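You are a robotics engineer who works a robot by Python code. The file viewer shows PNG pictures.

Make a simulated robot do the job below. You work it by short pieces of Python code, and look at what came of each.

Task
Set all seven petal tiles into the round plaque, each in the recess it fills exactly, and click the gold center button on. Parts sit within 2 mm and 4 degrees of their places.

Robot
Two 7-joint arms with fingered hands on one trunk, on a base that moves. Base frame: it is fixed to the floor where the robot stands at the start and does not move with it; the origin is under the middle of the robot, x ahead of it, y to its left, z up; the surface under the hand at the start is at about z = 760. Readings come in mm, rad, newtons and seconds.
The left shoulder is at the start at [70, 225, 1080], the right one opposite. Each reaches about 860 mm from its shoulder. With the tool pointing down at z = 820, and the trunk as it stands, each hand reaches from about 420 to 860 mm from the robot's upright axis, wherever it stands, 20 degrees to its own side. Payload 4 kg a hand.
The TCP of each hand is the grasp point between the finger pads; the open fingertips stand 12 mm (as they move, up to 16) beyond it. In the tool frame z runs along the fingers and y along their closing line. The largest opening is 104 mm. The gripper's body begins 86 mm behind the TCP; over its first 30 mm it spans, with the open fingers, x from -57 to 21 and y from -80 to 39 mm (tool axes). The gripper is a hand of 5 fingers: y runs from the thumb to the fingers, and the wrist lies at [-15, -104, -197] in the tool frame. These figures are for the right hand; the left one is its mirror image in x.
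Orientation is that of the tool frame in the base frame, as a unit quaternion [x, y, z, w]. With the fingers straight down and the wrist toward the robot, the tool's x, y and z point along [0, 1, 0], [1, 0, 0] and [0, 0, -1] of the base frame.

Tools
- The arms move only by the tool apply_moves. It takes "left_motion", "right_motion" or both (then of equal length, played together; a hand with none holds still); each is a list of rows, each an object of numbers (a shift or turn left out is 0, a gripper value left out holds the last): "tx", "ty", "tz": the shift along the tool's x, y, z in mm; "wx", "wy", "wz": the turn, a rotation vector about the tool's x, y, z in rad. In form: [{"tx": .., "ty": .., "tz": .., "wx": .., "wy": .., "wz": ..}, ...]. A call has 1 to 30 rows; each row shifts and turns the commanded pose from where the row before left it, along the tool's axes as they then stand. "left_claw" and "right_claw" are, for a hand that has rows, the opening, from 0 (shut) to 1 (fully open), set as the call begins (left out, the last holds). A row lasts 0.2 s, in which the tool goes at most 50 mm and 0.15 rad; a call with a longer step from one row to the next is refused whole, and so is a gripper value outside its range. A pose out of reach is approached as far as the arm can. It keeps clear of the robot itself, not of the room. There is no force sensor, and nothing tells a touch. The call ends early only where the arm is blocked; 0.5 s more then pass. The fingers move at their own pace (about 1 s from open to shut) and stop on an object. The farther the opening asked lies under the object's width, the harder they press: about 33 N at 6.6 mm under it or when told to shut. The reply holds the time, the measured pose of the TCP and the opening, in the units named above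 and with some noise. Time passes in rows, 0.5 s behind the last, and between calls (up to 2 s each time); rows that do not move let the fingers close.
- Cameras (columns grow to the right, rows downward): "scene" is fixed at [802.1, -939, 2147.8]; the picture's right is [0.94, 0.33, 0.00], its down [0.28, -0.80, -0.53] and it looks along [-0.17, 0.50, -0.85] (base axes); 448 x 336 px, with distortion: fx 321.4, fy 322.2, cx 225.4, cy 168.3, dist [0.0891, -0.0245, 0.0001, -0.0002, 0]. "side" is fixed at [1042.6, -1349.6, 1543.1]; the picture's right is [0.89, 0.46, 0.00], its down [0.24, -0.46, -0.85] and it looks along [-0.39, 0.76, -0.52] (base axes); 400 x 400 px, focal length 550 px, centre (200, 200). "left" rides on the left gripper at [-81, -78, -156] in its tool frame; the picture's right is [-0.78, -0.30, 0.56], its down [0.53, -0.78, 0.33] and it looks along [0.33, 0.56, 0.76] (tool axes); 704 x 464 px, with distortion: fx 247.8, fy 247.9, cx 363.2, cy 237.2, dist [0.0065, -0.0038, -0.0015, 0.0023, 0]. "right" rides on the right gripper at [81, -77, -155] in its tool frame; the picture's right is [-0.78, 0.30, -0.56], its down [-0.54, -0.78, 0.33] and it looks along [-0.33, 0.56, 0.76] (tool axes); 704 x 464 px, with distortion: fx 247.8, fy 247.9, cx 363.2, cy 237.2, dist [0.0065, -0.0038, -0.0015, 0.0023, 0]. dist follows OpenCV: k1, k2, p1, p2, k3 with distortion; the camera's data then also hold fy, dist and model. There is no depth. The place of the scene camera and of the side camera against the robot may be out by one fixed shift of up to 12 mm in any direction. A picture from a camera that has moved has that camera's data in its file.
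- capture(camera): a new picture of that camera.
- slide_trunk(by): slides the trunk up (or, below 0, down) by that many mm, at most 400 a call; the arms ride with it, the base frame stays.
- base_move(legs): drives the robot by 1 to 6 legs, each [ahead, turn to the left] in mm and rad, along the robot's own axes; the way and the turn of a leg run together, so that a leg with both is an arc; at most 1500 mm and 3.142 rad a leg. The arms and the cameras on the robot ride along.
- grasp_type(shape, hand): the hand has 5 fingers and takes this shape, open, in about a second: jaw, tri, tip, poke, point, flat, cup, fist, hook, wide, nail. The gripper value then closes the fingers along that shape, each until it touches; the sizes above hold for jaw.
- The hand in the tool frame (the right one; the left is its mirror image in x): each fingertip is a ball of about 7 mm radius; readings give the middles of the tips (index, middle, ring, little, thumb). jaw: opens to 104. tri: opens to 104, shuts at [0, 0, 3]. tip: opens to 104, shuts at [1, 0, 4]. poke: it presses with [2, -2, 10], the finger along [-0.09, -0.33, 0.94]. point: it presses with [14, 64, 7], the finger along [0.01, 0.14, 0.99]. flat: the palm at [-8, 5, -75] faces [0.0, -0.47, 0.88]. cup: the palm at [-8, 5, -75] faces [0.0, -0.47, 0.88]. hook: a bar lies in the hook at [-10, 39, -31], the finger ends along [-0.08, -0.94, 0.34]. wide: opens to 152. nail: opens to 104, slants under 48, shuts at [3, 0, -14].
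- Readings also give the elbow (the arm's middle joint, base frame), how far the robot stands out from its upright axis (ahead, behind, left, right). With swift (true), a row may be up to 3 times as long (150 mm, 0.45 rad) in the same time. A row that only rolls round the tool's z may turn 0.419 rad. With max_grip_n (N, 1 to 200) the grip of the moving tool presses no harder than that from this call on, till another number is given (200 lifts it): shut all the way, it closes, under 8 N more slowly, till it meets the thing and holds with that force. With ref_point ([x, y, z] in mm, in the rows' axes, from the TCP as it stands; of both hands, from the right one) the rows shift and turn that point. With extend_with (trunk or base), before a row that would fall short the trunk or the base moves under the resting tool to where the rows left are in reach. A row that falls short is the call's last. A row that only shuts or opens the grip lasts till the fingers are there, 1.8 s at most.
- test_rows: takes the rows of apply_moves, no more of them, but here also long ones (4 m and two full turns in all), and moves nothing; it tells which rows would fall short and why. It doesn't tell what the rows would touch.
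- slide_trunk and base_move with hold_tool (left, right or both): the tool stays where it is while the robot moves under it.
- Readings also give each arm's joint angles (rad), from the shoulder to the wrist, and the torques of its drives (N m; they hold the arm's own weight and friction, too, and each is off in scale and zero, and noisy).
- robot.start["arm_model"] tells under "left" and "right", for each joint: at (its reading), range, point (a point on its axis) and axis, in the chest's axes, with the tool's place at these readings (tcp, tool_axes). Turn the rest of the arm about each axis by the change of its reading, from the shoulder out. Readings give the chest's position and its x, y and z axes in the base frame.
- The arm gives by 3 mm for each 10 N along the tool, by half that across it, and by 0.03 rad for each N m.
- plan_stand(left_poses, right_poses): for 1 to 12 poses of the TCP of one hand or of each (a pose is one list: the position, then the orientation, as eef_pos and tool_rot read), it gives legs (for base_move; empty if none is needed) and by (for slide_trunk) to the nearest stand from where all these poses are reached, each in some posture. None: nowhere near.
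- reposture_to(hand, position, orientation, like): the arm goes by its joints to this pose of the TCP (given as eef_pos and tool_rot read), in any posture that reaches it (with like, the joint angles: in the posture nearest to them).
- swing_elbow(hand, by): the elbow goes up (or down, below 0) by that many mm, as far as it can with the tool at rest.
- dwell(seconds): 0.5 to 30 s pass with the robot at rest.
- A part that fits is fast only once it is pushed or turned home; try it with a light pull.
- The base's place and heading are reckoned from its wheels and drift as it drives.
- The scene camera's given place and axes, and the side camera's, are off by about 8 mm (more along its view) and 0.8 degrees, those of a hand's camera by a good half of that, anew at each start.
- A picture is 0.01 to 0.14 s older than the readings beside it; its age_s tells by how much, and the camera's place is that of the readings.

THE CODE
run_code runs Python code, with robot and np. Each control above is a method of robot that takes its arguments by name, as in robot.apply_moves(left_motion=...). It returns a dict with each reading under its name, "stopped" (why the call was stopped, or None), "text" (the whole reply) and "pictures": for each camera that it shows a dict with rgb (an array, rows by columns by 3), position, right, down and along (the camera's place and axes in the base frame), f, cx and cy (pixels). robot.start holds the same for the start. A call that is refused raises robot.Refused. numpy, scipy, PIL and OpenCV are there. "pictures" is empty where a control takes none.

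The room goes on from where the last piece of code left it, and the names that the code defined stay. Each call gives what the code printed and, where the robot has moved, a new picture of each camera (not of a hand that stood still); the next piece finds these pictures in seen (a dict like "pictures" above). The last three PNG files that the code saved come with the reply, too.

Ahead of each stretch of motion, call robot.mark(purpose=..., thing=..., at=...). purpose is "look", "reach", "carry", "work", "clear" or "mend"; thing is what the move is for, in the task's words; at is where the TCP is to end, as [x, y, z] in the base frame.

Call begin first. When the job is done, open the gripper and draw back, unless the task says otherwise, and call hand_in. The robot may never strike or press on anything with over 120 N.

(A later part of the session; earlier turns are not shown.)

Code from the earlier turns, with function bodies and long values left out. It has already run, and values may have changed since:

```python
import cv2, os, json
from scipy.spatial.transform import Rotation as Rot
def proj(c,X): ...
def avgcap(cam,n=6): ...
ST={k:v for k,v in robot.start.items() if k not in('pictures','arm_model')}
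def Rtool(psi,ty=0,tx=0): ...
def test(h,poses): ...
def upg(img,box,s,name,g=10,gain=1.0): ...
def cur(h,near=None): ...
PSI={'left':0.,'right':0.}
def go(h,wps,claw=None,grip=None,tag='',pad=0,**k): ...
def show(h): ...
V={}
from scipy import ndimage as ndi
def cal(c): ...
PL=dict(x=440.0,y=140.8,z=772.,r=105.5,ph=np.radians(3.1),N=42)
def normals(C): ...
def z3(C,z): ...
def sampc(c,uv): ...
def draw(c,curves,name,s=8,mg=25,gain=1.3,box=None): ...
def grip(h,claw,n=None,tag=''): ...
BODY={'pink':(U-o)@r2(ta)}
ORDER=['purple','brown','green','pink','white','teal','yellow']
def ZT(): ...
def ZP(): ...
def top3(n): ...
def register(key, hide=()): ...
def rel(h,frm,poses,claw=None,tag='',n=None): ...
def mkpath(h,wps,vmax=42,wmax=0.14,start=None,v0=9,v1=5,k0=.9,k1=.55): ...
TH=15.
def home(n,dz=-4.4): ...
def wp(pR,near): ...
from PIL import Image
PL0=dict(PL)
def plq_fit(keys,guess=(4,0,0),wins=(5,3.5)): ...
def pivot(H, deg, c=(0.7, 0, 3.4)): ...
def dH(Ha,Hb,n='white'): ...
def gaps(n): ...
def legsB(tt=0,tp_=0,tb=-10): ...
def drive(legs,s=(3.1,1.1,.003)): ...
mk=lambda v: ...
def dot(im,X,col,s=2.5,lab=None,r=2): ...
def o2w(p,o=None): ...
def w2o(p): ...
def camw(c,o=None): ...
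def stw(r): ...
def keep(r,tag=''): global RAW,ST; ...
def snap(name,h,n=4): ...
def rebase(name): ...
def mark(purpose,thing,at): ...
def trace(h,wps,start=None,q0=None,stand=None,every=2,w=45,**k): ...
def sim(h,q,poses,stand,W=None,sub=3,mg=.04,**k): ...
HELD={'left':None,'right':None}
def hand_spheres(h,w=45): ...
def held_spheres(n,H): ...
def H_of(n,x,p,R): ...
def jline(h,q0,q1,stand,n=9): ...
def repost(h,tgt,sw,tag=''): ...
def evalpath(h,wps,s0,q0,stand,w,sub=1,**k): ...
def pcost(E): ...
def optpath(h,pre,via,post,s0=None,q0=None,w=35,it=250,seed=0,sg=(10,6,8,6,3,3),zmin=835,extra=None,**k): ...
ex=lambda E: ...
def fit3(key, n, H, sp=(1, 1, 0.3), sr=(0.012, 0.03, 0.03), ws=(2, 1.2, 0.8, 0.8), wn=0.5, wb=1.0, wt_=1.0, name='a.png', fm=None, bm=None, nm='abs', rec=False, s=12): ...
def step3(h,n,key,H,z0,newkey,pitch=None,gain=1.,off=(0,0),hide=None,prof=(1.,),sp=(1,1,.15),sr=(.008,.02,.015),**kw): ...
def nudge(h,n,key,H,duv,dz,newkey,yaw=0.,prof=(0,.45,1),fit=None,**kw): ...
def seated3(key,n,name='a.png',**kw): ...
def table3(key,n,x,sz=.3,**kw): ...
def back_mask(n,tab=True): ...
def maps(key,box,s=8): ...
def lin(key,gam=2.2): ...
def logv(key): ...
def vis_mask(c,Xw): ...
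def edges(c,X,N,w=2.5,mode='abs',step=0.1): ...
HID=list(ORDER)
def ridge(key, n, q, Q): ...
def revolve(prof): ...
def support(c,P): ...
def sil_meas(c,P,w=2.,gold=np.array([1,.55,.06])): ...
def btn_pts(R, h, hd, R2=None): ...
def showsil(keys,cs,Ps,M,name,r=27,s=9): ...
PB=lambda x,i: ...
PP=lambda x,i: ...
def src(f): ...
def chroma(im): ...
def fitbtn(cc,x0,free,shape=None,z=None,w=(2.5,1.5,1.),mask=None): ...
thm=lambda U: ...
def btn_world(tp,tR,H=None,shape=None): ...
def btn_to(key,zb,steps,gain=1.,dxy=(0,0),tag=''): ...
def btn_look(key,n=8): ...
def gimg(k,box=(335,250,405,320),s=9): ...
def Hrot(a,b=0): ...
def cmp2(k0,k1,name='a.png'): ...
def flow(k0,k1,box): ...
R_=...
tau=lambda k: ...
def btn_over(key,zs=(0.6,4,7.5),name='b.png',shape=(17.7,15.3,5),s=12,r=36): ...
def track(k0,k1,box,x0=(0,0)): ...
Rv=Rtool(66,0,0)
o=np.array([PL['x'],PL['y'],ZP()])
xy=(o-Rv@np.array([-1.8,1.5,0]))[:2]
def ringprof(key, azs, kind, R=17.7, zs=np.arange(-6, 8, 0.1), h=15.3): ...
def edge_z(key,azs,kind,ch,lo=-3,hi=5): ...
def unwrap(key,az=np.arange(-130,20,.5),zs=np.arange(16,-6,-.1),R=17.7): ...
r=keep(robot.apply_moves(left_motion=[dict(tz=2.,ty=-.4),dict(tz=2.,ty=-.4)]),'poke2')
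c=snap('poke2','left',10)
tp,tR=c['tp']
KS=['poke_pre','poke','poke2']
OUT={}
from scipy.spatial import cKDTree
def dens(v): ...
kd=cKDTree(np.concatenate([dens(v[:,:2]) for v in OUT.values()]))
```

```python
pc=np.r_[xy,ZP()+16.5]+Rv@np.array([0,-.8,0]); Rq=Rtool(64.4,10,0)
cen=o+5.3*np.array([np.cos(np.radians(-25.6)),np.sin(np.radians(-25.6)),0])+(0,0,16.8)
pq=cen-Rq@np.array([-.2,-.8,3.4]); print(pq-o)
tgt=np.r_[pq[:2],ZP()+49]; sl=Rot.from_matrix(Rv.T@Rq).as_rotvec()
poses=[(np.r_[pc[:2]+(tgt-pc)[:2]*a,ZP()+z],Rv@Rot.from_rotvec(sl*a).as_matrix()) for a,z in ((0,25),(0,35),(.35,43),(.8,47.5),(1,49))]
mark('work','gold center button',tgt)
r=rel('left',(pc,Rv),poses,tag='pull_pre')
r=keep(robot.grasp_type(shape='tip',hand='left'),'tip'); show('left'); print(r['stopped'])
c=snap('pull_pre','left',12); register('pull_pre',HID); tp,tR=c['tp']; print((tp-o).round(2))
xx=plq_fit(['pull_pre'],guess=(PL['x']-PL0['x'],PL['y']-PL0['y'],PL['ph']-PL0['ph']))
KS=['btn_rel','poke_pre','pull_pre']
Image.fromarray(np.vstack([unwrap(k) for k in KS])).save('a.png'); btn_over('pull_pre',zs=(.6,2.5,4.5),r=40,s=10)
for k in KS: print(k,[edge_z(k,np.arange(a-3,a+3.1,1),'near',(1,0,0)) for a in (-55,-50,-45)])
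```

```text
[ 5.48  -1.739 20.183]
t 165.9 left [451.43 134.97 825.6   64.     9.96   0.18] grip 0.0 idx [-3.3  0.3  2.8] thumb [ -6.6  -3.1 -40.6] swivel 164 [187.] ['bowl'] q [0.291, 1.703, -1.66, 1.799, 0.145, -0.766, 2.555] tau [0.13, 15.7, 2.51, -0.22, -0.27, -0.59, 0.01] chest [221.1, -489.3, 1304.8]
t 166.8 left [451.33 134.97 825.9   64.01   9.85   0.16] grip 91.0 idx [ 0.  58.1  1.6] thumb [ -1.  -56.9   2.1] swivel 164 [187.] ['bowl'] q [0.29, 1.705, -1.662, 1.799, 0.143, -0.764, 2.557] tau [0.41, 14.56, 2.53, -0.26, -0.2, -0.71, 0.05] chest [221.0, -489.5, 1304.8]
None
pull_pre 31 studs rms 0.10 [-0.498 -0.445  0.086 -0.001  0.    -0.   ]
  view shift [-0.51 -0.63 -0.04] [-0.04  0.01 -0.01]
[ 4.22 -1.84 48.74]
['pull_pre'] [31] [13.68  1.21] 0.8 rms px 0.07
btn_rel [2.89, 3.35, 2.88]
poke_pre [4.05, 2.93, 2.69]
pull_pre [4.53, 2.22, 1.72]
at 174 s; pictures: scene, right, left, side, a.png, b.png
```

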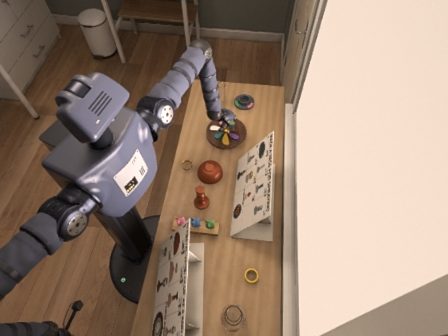

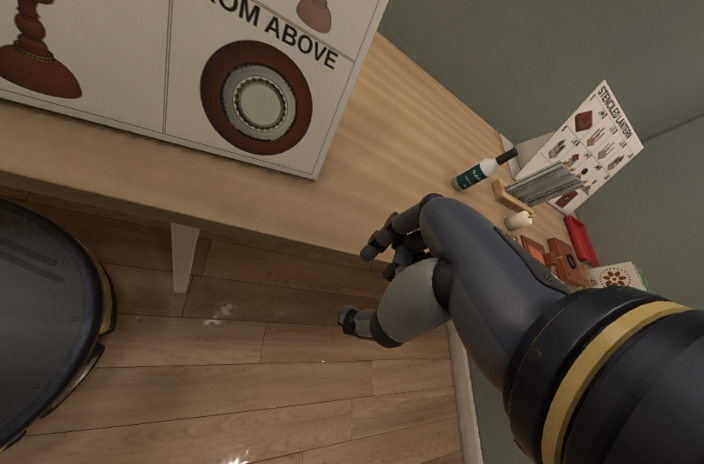

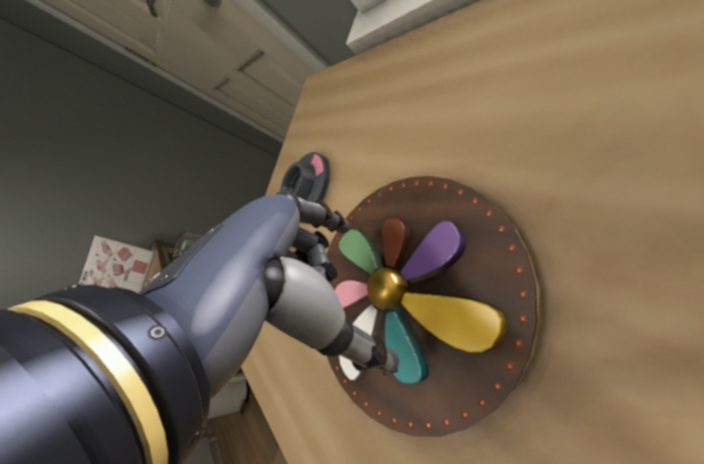

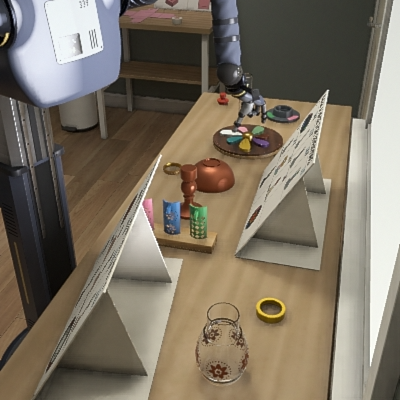

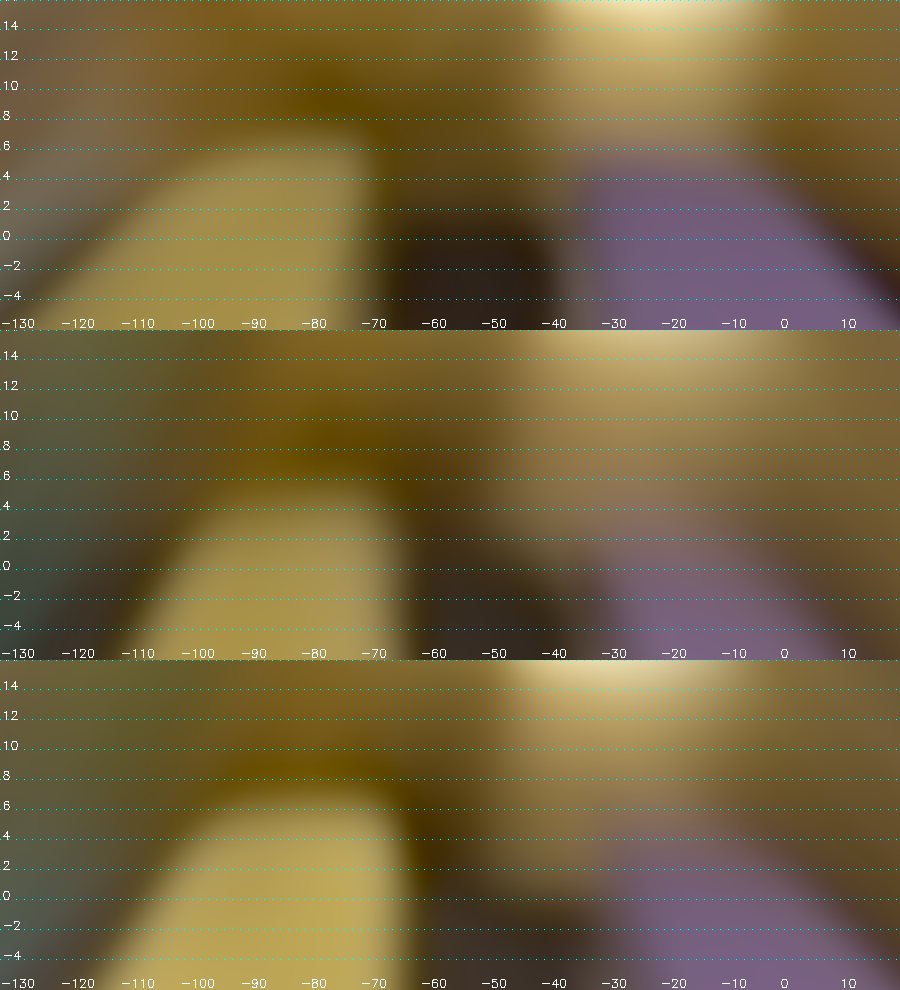

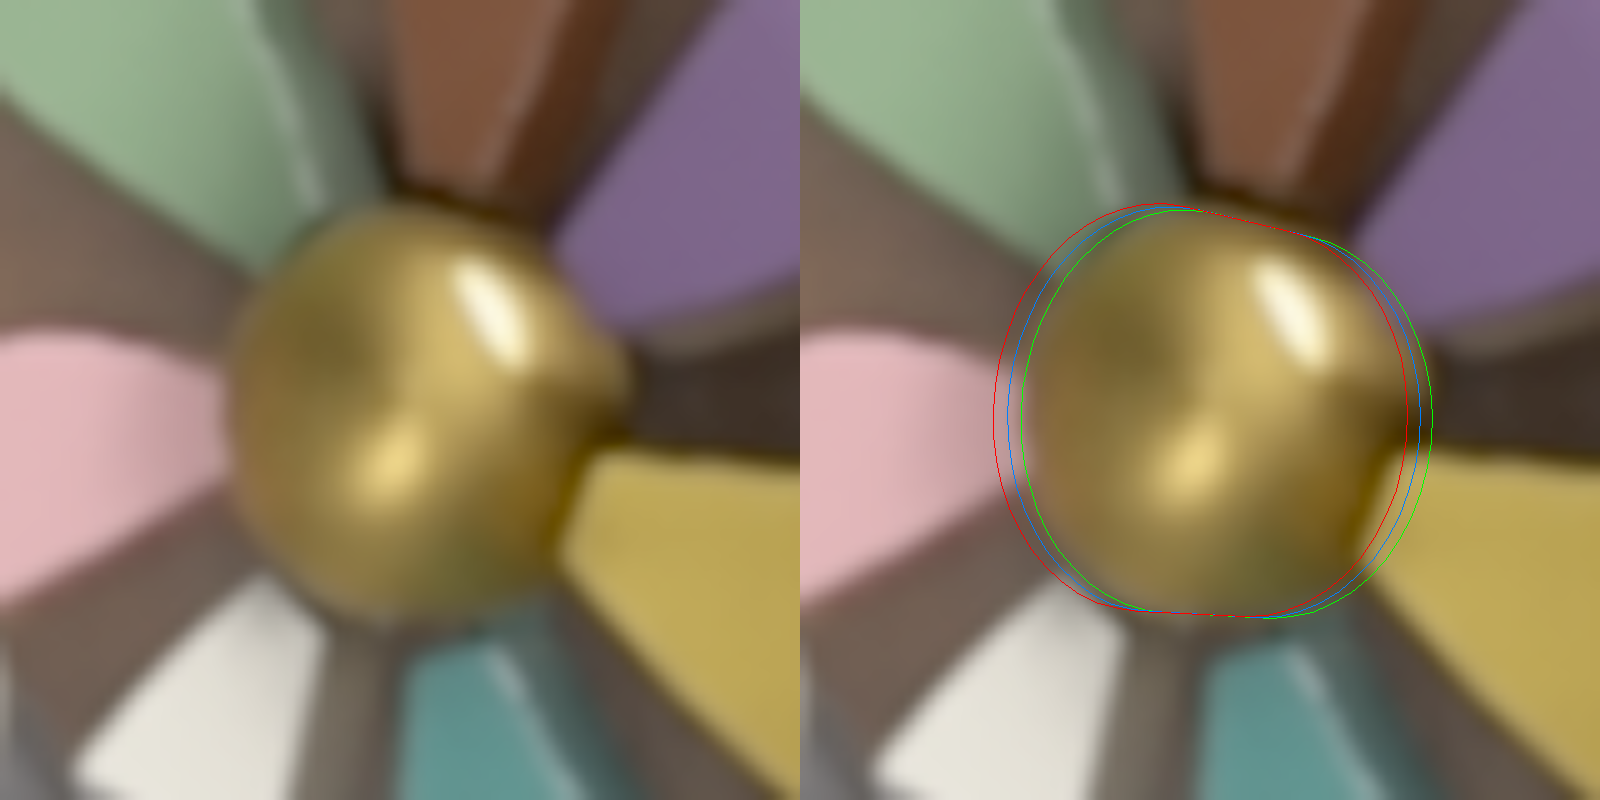

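```python
tp,tR=V['pull_pre']['tp']; tgt=pq+(0.2,-0.1,.3); sl=Rot.from_matrix(tR.T@Rq).as_rotvec()
poses=[(np.r_[tp[:2]+(tgt-tp)[:2]*a,tp[2]+(tgt-tp)[2]*b],tR@Rot.from_rotvec(sl*a).as_matrix()) for a,b in ((.5,.15),(1,.42),(1,.7),(1,.89),(1,1))]
mark('reach','gold center button',tgt)
r=rel('left',(tp,tR),poses,claw=.42,tag='pull_at')
c=snap('pull_at','left',8); register('pull_at',HID); tp,tR=c['tp']; print((tp-o).round(2),'want',(tgt-o).round(2))
for j in (0,4):
    p=tp+tR@np.array(ST['left_fingertips'][j])-o; print(p.round(1),'r',np.hypot(*p[:2]).round(1),'az',np.degrees(np.arctan2(p[1],p[0])).round(1)%360,'to petal',kd.query(p[:2])[0].round(1))
xx=plq_fit(['pull_at'],guess=(PL['x']-PL0['x'],PL['y']-PL0['y'],PL['ph']-PL0['ph']))
btn_over('pull_at',zs=(.6,2.5,4.5),r=50,s=8); print((tau('pull_at')-tau('btn_low2')).round(2))
```

```text
t 176.4 left [453.43 133.37 799.8   64.61  10.02  -0.1 ] grip 46.1 idx [ 0.1 29.4  4. ] thumb [ -0.7 -33.4   2.9] swivel 165 [162.] ['bowl'] q [0.283, 1.618, -1.665, 1.719, 0.147, -0.777, 2.573] tau [0.87, 14.6, 2.04, -0.49, -0.09, -0.55, 0.05] chest [220.0, -489.8, 1304.5]
pull_at 32 studs rms 0.13 [ 0.482  0.299 -0.741 -0.001  0.001  0.001]
  view shift [ 0.32  0.16 -0.76] [-0.02  0.02  0.03]
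[ 6.29 -2.43 21.75] want [ 5.68 -1.84 20.48]
Traceback (most recent call last):
  File "code205", line 7, in <module>
    p=tp+tR@np.array(ST['left_fingertips'][j])-o; print(p.round(1),'r',np.hypot(*p[:2]).round(1),'az',np.degrees(np.arctan2(p[1],p[0])).round(1)%360,'to petal',kd.query(p[:2])[0].round(1))
                                                                                                                                                                ^^^^^^^^^^^^^^^^^^^^^^^^
AttributeError: 'float' object has no attribute 'round'
at 176 s; pictures: scene, left, side
```

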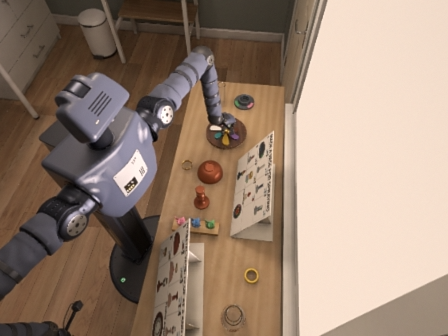

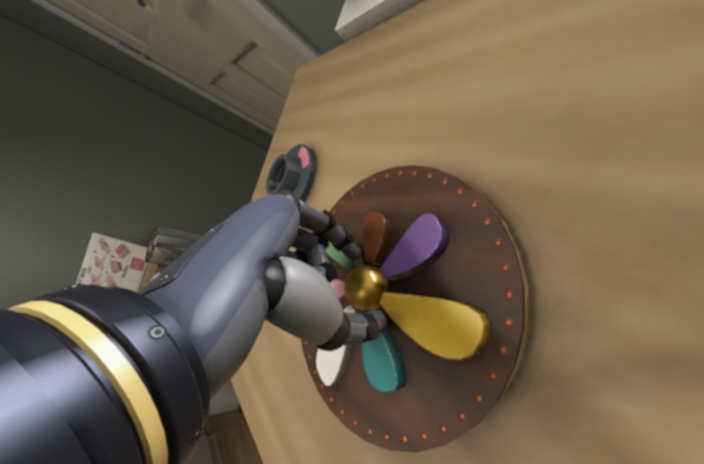

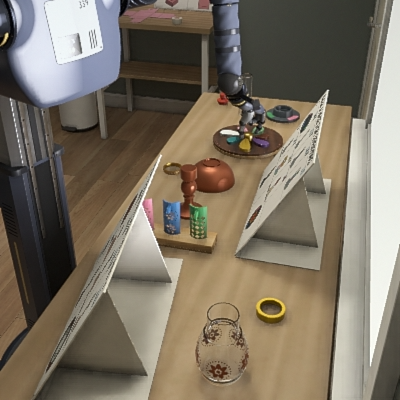

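```python
def tips(key):
    tp,tR=V[key]['tp']
    for j in (0,4):
        p=tp+tR@np.array(V[key]['st']['left_fingertips'][j])-o; print(p.round(1),'r %.1f az %.1f to petal %.1f'%(np.hypot(*p[:2]),np.degrees(np.arctan2(p[1],p[0]))%360,kd.query(p[:2])[0]))
tips('pull_at')
xx=plq_fit(['pull_at'],guess=(PL['x']-PL0['x'],PL['y']-PL0['y'],PL['ph']-PL0['ph']))
btn_over('pull_at',zs=(.6,2.5,4.5),r=50,s=8); print((tau('pull_at')-tau('btn_low2')).round(2),(tau('pull_at')-tau('pull_pre')).round(2))
KS=['btn_rel','pull_at']; Image.fromarray(np.vstack([unwrap(k) for k in KS]+[unwrap(k,np.arange(40,240,.6667),np.arange(26,4,-.1)) for k in KS])).save('a.png')
for k in KS+['pull_pre']: print(k,[edge_z(k,np.arange(a-3,a+3.1,1),'near',(1,0,0)) for a in (-55,-50,-45)],[edge_z(k,np.arange(a-3,a+3.1,1),'far',(0,0,1),-3,6) for a in (110,118,126)])
```

```text
[18.2 24.5 17.9] r 30.5 az 53.4 to petal 5.4
[ -7.9 -32.7  18.7] r 33.6 az 256.4 to petal 6.1
['pull_at'] [32] [13.68  1.21] 0.79 rms px 0.09
[ 0.16 -1.13 -0.49  0.26  0.21  0.27  0.  ] [ 0.46  0.04 -0.49 -0.23  0.11  0.16  0.  ]
btn_rel [2.89, 3.35, 2.88] [2.3, 2.41, 2.64]
pull_at [2.13, 1.9, 1.77] [5.74, 1.94, 1.68]
pull_pre [4.53, 2.22, 1.72] [5.64, 1.37, 1.19]
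at 176 s; pictures: b.png, a.png
```

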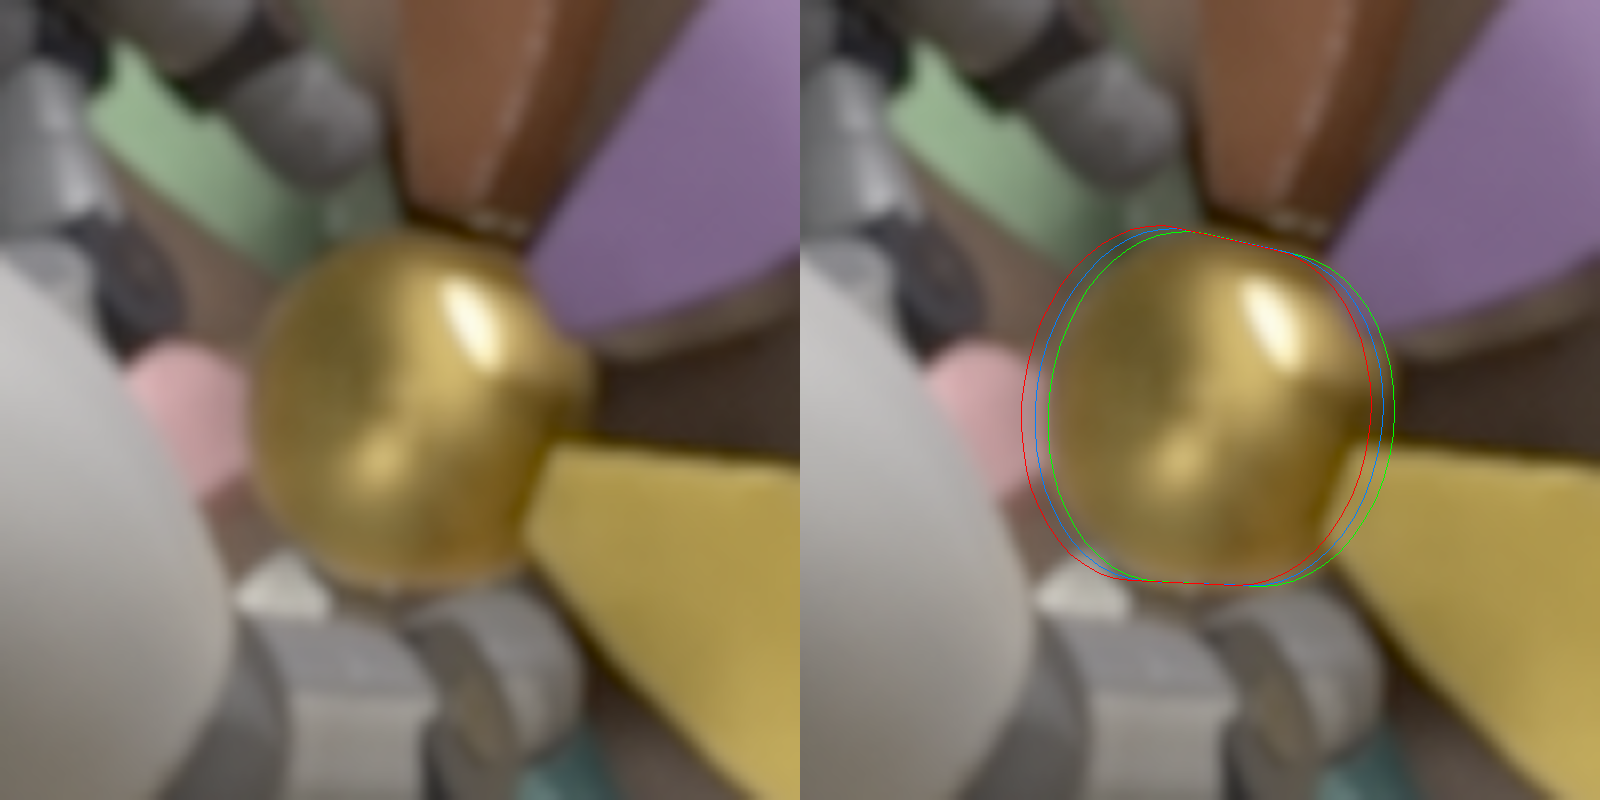

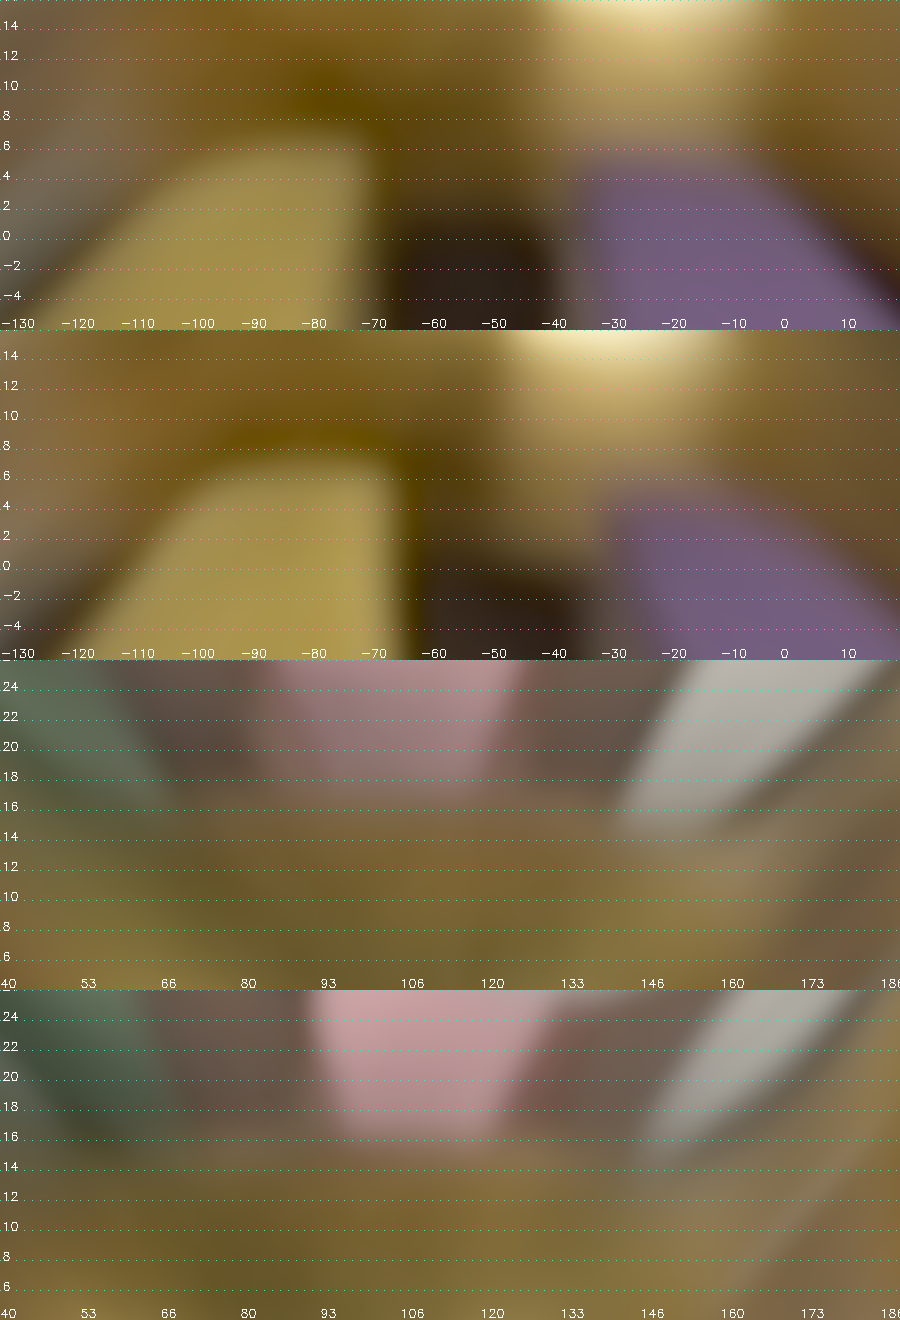

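```python
tp,tR=V['pull_at']['tp']
r=rel('left',(tp,tR),[(tp+(-.2,.7,-1.8),tR)],tag='pull_at2')
mark('work','gold center button',tp+(0,0,1))
r=grip('left',0,10,tag='pull_closed')
c=snap('pull_closed','left',8); register('pull_closed',HID); tp,tR=c['tp']; print((tp-o).round(2)); tips('pull_closed')
xx=plq_fit(['pull_closed'],guess=(PL['x']-PL0['x'],PL['y']-PL0['y'],PL['ph']-PL0['ph']))
if r['left_grip_width']>24 and not r['stopped']:
    r=rel('left',(tp,tR),[(tp+(0,0,1.5),tR),(tp+(0,0,3.),tR)],tag='pull')
    c=snap('pull','left',8); register('pull',HID); tp,tR=c['tp']; print((tp-o).round(2)); tips('pull')
    print((tau('pull')-tau('pull_closed')).round(2))
    A,B=[V[k]['rgbf'] for k in ('pull_closed','pull')]
    Image.fromarray(cv2.resize(np.clip(128+(B-A)*4,0,255).astype(np.uint8)[100:464,250:620],None,fx=3,fy=3,interpolation=cv2.INTER_CUBIC)).save('a.png')
    Image.fromarray(np.hstack([upg(V[k]['rgb'],(320,235,420,335),8,None,g=10,gain=1.5) for k in ('pull_closed','pull')])).save('b.png')
    print({n:flow('pull_closed','pull',b).tolist() for n,b in dict(R_,highlight=(366,268,380,286),yellow=(470,305,500,360),purple=(420,205,455,240),table_thing=(285,140,320,190)).items()})
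```

```text
t 177.1 left [453.83 134.27 795.4   64.62   9.91  -0.12] grip 44.3 idx [-0.4 30.1  4.1] thumb [  1.  -29.4   3.5] swivel 164 [159.] ['bowl'] q [0.281, 1.611, -1.665, 1.71, 0.14, -0.775, 2.581] tau [-1.06, 14.58, 1.03, -0.51, 0.04, -0.98, -0.05] chest [221.8, -489.1, 1304.0]
t 178.8 left [451.03 135.27 796.1   64.62  10.04  -0.21] grip 26.7 idx [ 0.2 20.1  3.7] thumb [ -0.6 -23.5   3.4] swivel 165 [160.] ['bowl'] q [0.279, 1.611, -1.667, 1.71, 0.14, -0.775, 2.581] tau [0.08, 15.19, 0.85, -0.28, 0.13, -0.64, -0.02] chest [221.5, -489.5, 1304.0]
pull_closed 32 studs rms 0.11 [ 0.83  -0.506  0.411 -0.001 -0.001 -0.   ]
  view shift [ 0.93 -0.66  0.23] [-0.04 -0.02 -0.01]
[ 5.9 -1.4 19.2]
[13.8 17.1 15.7] r 22.0 az 51.2 to petal 6.0
[ -4.2 -22.6  15.7] r 23.0 az 259.5 to petal 4.6
['pull_closed'] [31] [13.67  1.21] 0.8 rms px 0.08
t 179.8 left [452.13 134.87 798.2   64.62  10.04  -0.21] grip 28.4 idx [-1.  19.2  4.7] thumb [ -0.6 -23.5   3.4] swivel 165 [161.] ['bowl'] q [0.281, 1.62, -1.665, 1.716, 0.143, -0.775, 2.578] tau [-0.09, 15.28, 1.68, -0.46, -0.05, -0.76, -0.01] chest [221.4, -489.3, 1304.0]
pull 32 studs rms 0.11 [ 0.562  0.287  0.799 -0.001  0.001 -0.   ]
  view shift [0.44 0.16 0.75] [-0.03  0.04 -0.02]
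[ 6.05 -0.69 21.78]
[14.5 16.6 17. ] r 22.0 az 48.9 to petal 5.1
[ -4.  -21.9  18.2] r 22.3 az 259.5 to petal 4.7
[-0.17  0.09  0.83 -0.18 -0.18 -0.12  0.01]
{'idx_mid': [-0.16, 0.56], 'idx_tip': [-0.18, 0.59], 'thumb_mid': [0.1, 0.39], 'thumb_tip': [0.02, 0.12], 'highlight': [2.44, 0.99], 'btn_left': [2.24, 1.18], 'btn_right': [2.33, 1.14], 'palm': [-0.1, 0.67], 'yellow': [2.29, 0.97], 'purple': [2.02, 1.4], 'table_thing': [1.59, 0.93]}
at 180 s; pictures: scene, left, side, a.png, b.png
```

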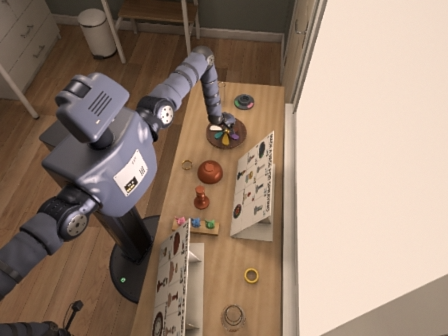

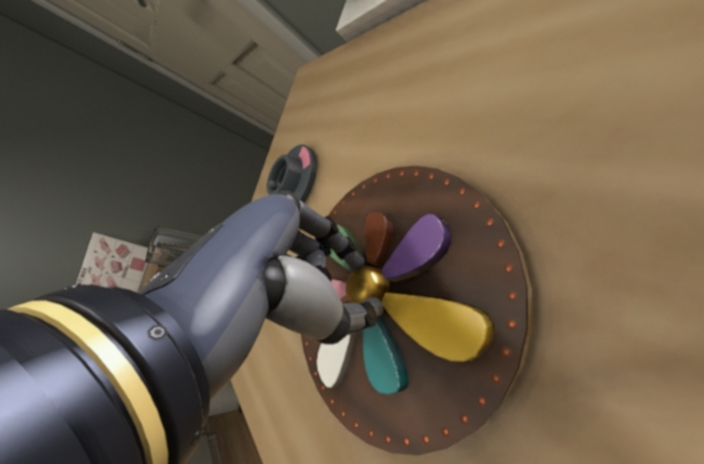

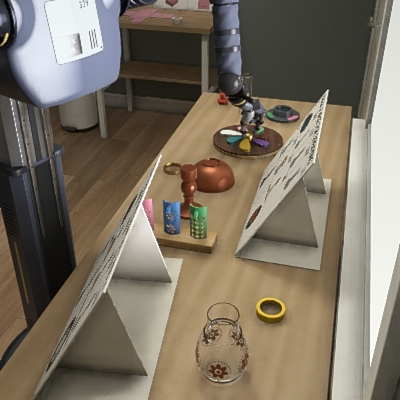

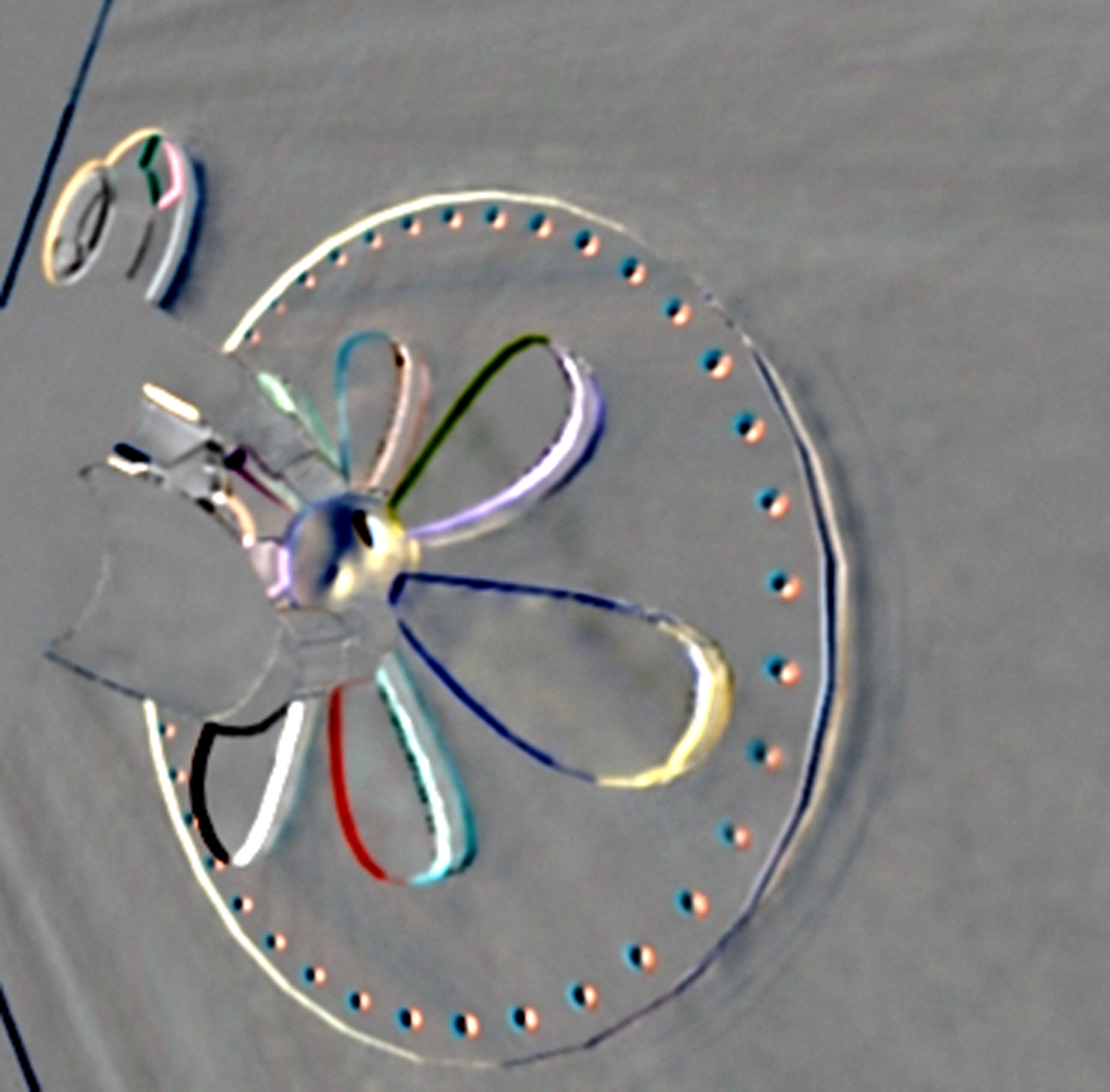

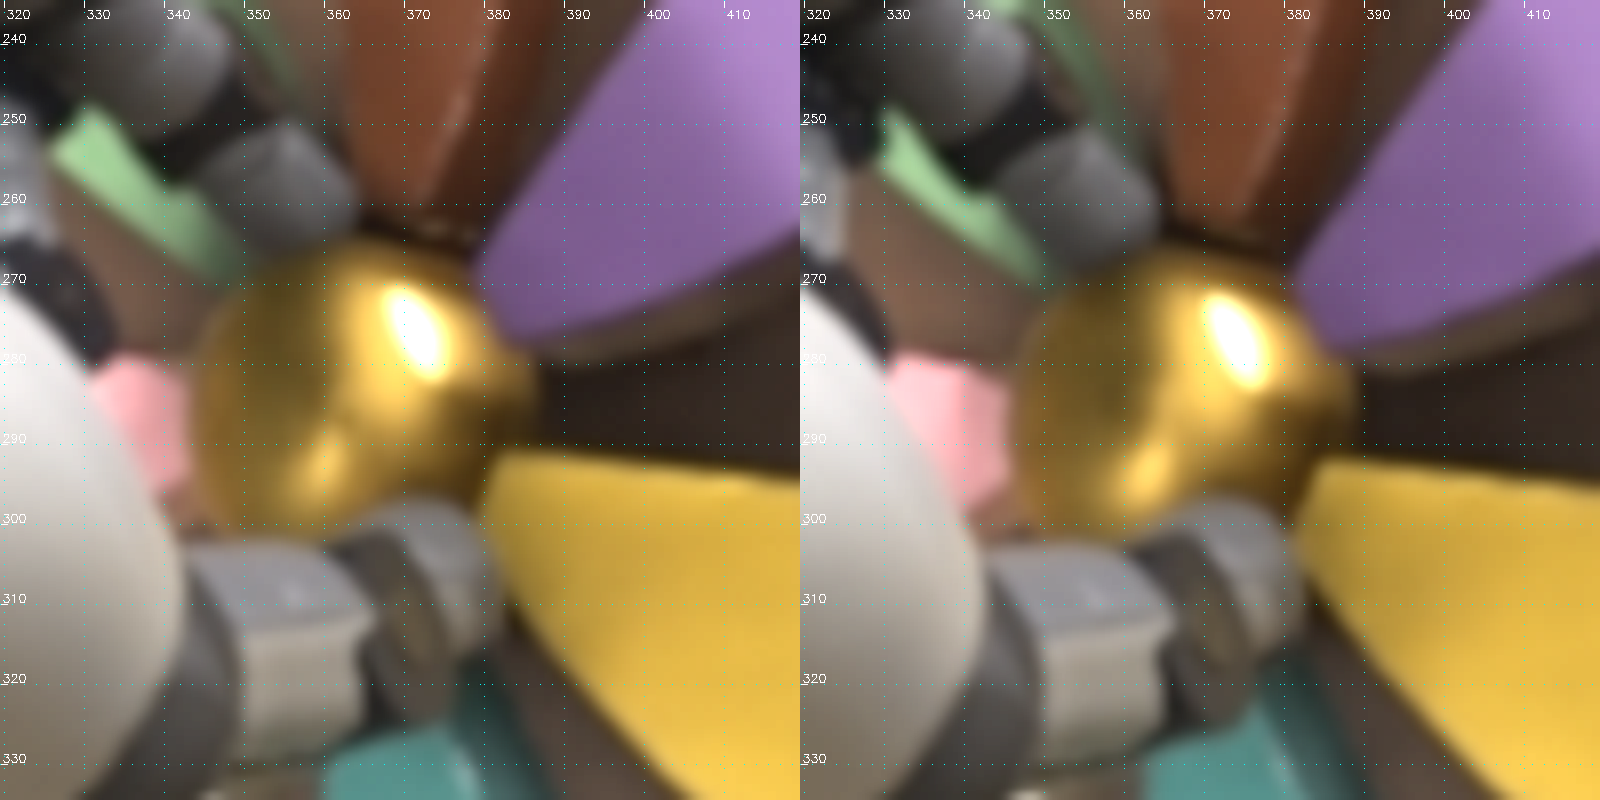

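```python
def ortho(key,z,ext=24,st=.25):
    g=np.arange(-ext,ext+.01,st); X,Y=np.meshgrid(g,g[::-1]); return sampc(cal(V[key]),proj(cal(V[key]),np.stack([X,Y,0*X+z],-1)+o)),X,Y
for k in ('btn_rel','poke_pre','poke','poke2','pull_pre','pull_at','pull_closed','pull'):
    I,X,Y=ortho(k,16); B=(np.clip(I[...,2],0,255)/255)**2.2*(np.hypot(X,Y)<18)*(X>5); w=np.clip(B-.5*B.max(),0,None)
    cp=cal(V[k])['position']-o
    print('%-12s'%k,'highlight %.2f %.2f'%((w*X).sum()/w.sum(),(w*Y).sum()/w.sum()),'cam az %.0f el %.1f'%(np.degrees(np.arctan2(cp[1],cp[0])),np.degrees(np.arctan2(cp[2]-16,np.hypot(*cp[:2])))),[edge_z(k,np.arange(a-3,a+3.1,1),'near',(1,0,0)) for a in (-50,-45)],[edge_z(k,np.arange(a-3,a+3.1,1),'far',(0,0,1),-3,4) for a in (112,118)])
ims=[]
for k in ('btn_low2','pur_hov','pull_closed','pull'):
    ims.append(upg(V[k]['rgb'],(320,225,400,335),6,None,g=10,gain=1.7))
Image.fromarray(np.hstack(ims)).save('a.png')
```

```text
btn_rel      highlight 14.76 -4.87 cam az -49 el 46.3 [3.35, 2.88] [2.59, 2.41]
poke_pre     highlight 14.37 -4.38 cam az -60 el 58.8 [2.93, 2.69] [-2.79, -2.87]
poke         highlight 13.89 -6.00 cam az -69 el 56.4 [1.23, 1.43] [-0.05, 2.17]
poke2        highlight 13.88 -6.06 cam az -69 el 56.2 [1.69, 2.02] [-0.46, 2.55]
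pull_pre     highlight 14.26 -6.20 cam az -61 el 51.2 [2.22, 1.72] [1.46, 1.37]
pull_at      highlight 14.44 -6.67 cam az -60 el 45.8 [1.9, 1.77] [3.26, 1.94]
pull_closed  highlight 14.39 -6.88 cam az -60 el 45.4 [1.58, 1.73] [1.6, 2.01]
pull         highlight 14.41 -6.71 cam az -60 el 46.0 [1.72, 1.65] [1.58, 1.69]
at 180 s; pictures: a.png
```

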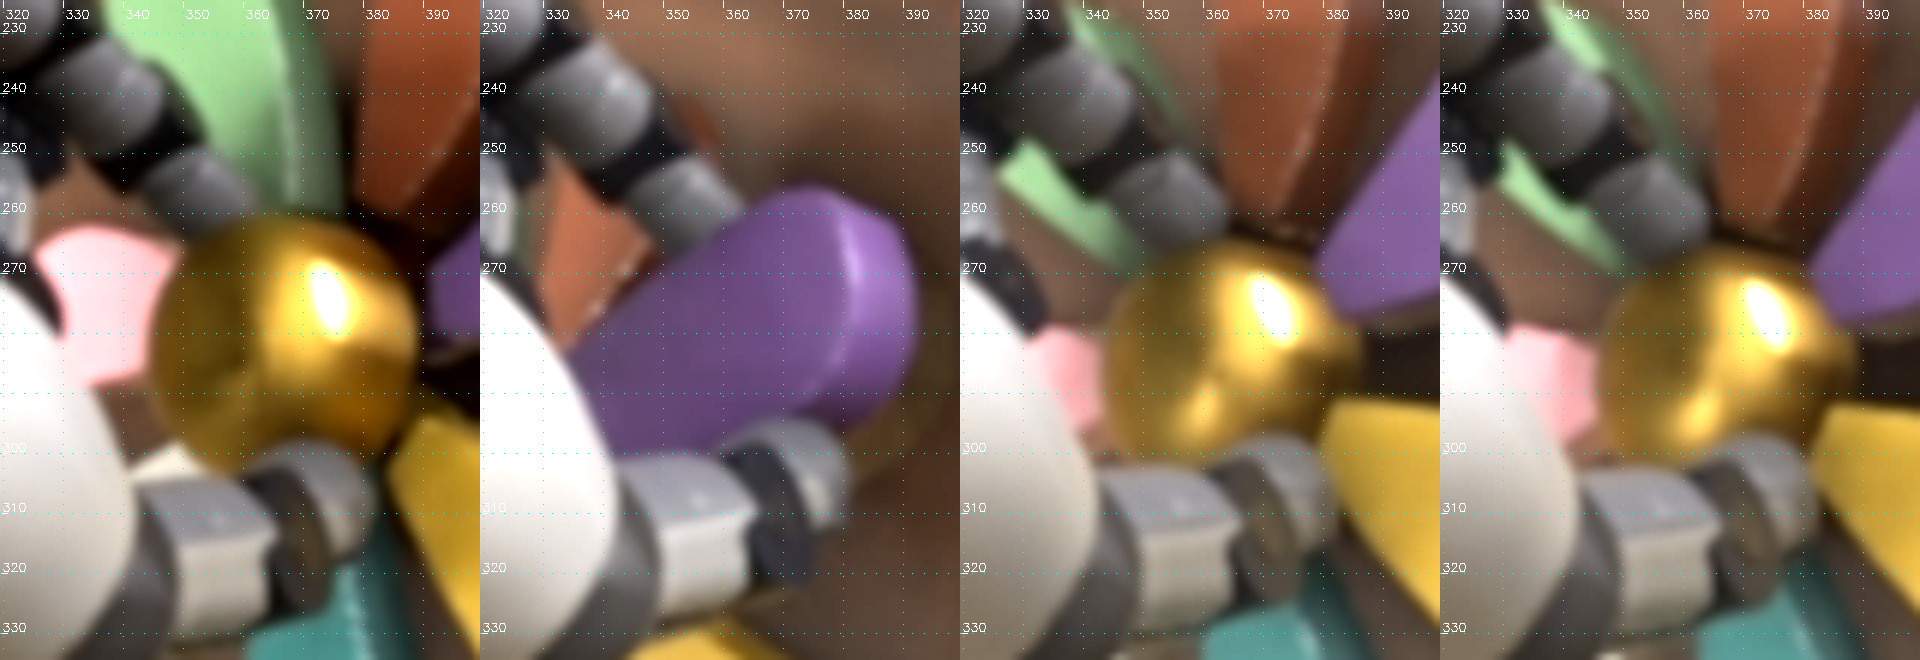

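```python
HELD['left']=None; c0=cur('left',PSI['left'])
WB=[(c0[0],c0[1],828,c0[3],10),(436,112,885,64,12),(408,62,930,62,14)]
s1,q1=trace('left',WB,every=1,w=52,v0=7)
t_=test('left',mkpath('left',WB,v0=7)[0])['text']; print(t_[:60])
if t_.startswith('every row is in reach') and abs(q1[6])<2.9:
    mark('clear','gold center button',WB[-1][:3])
    r=go('left',WB,claw=.48,tag='final',v0=7)
    c=snap('final','left',12); upg(c['rgb'],(330,130,560,340),5,'a.png',g=0,gain=1.2)
```

```text
0 [452. 135. 808.  65.  10.  -0.] (110, 'card1') arm 170 bowl chest 218 sw 164 [ 0.28  1.65 -1.66  1.75  0.15 -0.77  2.57]
1 [452. 135. 831.  65.  10.   0.] (121, 'card1') arm 190 bowl chest 218 sw 164 [ 0.29  1.72 -1.65  1.81  0.17 -0.77  2.54]
2 [444. 123. 866.  64.  11.   0.] (142, 'card1') arm 217 bowl chest 215 sw 162 [ 0.29  1.82 -1.63  1.94  0.19 -0.81  2.49]
3 [431. 104. 896.  64.  12.   0.] (163, 'bowl') arm 239 bowl chest 211 sw 162 [ 0.29  1.91 -1.63  2.08  0.2  -0.87  2.47]
4 [421.  86. 914.  63.  13.   0.] (158, 'bowl') arm 252 bowl chest 207 sw 164 [ 0.29  1.97 -1.63  2.18  0.18 -0.92  2.47]
5 [415.  74. 923.  63.  14.   0.] (156, 'bowl') arm 259 bowl chest 206 sw 164 [ 0.28  1.99 -1.64  2.24  0.17 -0.95  2.47]
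6 [410.  67. 927.  62.  14.   0.] (155, 'bowl') arm 263 bowl chest 205 sw 164 [ 0.28  2.   -1.64  2.28  0.16 -0.98  2.48]
7 [408.  62. 930.  62.  14.   0.] (154, 'bowl') arm 265 bowl chest 204 sw 164 [ 0.28  2.01 -1.65  2.3   0.15 -0.99  2.48]
every row is in reach
left fingertips at the last pose, as n
t 181.9 left [408.53  61.67 931.2   61.97  14.13   0.33] grip 50.7 idx [ 0.3 31.2  4.3] thumb [ -0.6 -33.5   2.9] swivel 164 [267.] ['bowl'] q [0.272, 2.011, -1.63, 2.295, 0.164, -0.983, 2.471] tau [-0.31, 13.47, 2.34, 1.25, -0.13, -0.8, 0.06] chest [221.3, -489.0, 1304.0]
at 182 s; pictures: scene, left, side, a.png
```

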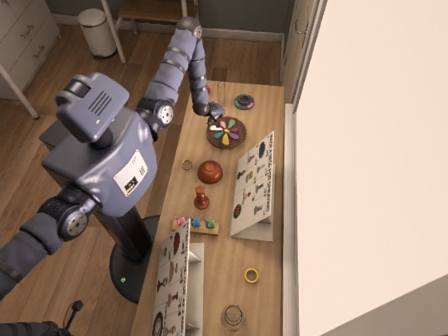

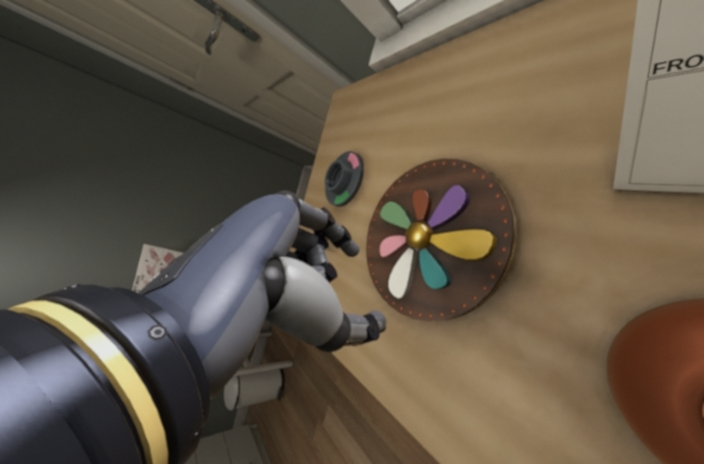

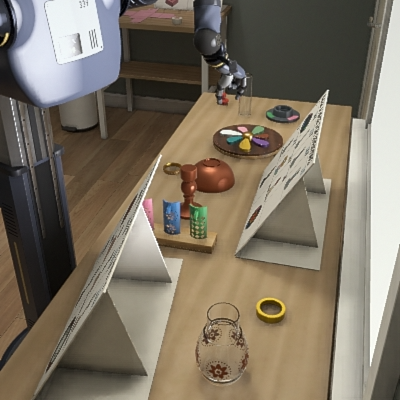

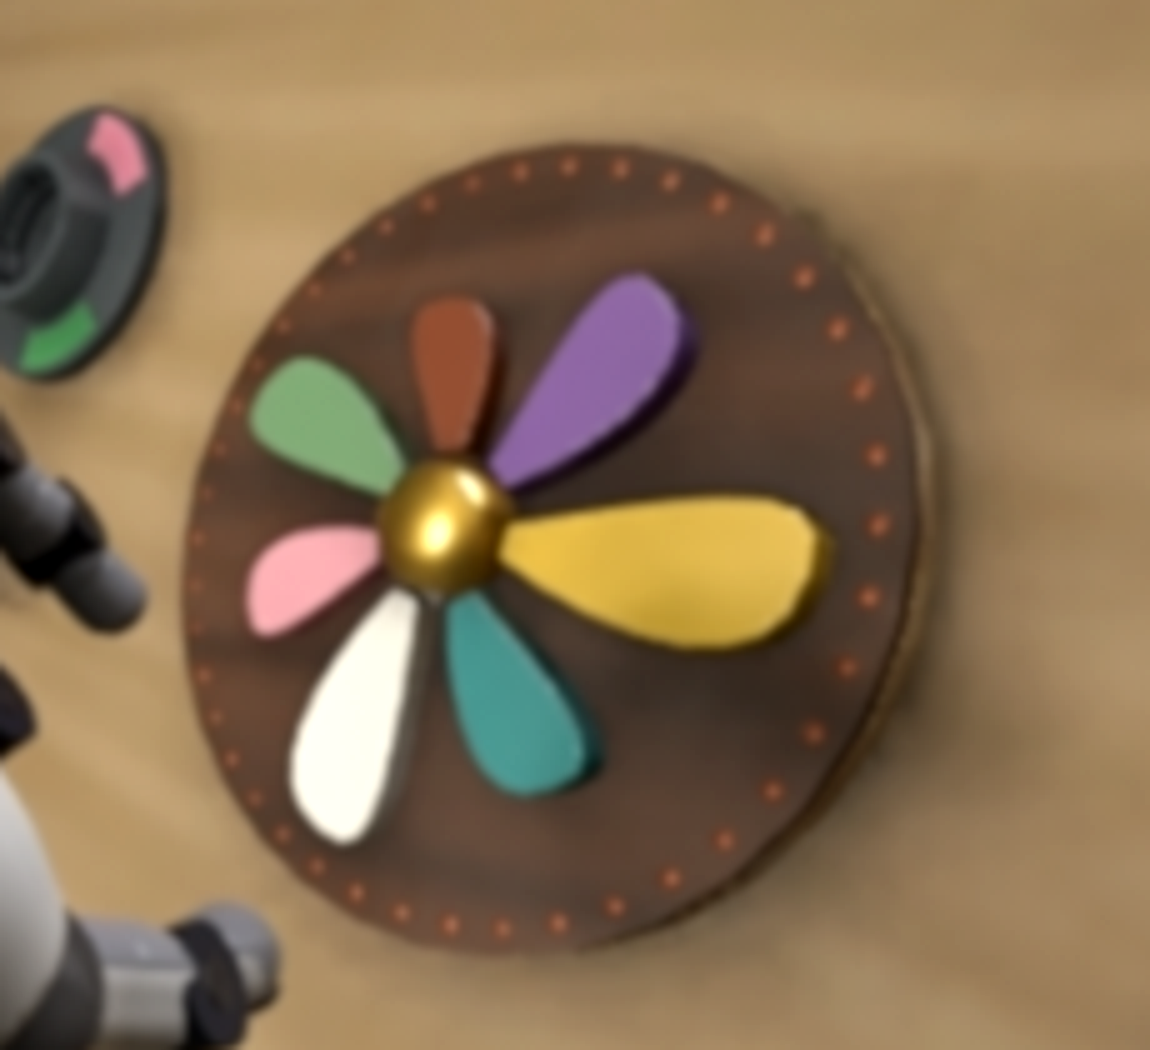

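```python
register('final',HID); ims=[]
for k,s,box in (('final',6,(360,170,510,315)),('pull_pre',4.5,(325,205,520,398))):
    cc=cal(V[k]); cur_=[]
    for n in ORDER:
        p,A=home(n); cur_.append((z3(BODY[n],TH)[::2]@A.T+p,(0,255,255) if n!='teal' and n!='white' else (255,0,0)))
    u=btn_pts(17.7,15.3,5)+o+(0,0,1); im=draw(cc,cur_,None,s=s,box=box,gain=1.1)
    cv2.polylines(im,[cv2.convexHull(((proj(cc,u)-box[:2]+.5)*s).astype(np.int32))],True,(0,255,0),1); ims.append(im[:865])
Image.fromarray(np.hstack(ims)).save('a.png')
for k in ('final','pull_pre'):
    cc=cal(V[k]); out={}
    for n in ORDER:
        p,A=home(n); B=BODY[n]; P=z3(B,TH)@A.T+p; N=z3(normals(B),0)@A.T; v=cc['position']-P; ok=((N*v).sum(1)<0)&(np.hypot(*(P-o)[:,:2].T)>34)
        t=np.arange(-4,4.01,.1); I=((np.clip(sampc(cc,proj(cc,P[ok][:,None]+N[ok][:,None]*t[None,:,None])),1,None)/255)**2.2)
        G=np.linalg.norm(np.gradient(ndi.gaussian_filter1d(I,3,axis=1),axis=1),axis=2); d=t[G.argmax(1)]; out[n]=(round(float(np.median(d)),1),round(float(np.percentile(np.abs(d),80)),1))
    print(k,out)
S0=robot.start['pictures']; a=avgcap('scene',4)['rgb']; b=avgcap('side',4)['rgb']
Image.fromarray(np.hstack([cv2.resize(x[60:336,130:310],None,fx=4,fy=4,interpolation=cv2.INTER_CUBIC) for x in (S0['scene']['rgb'],a)])).save('b.png')
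Image.fromarray(np.hstack([cv2.resize(x,None,fx=2.2,fy=2.2,interpolation=cv2.INTER_CUBIC) for x in (S0['side']['rgb'],b)])).save('c.png')
```

```text
final 24 studs rms 0.11 [ 0.75   0.406 -0.323 -0.001 -0.    -0.   ]
  view shift [ 0.73  0.2  -0.39] [-0.   -0.01 -0.  ]
final {'purple': (0.0, 0.1), 'brown': (-0.8, 1.1), 'green': (-0.4, 0.6), 'pink': (-0.5, 0.6), 'white': (-0.6, 0.7), 'teal': (0.0, 0.2), 'yellow': (-0.1, 0.6)}
pull_pre {'purple': (0.1, 0.2), 'brown': (-0.5, 0.8), 'green': (-0.4, 0.4), 'pink': (-0.5, 1.6), 'white': (-0.6, 3.0), 'teal': (0.0, 0.6), 'yellow': (-0.1, 0.2)}
at 182 s; pictures: a.png, b.png, c.png
```

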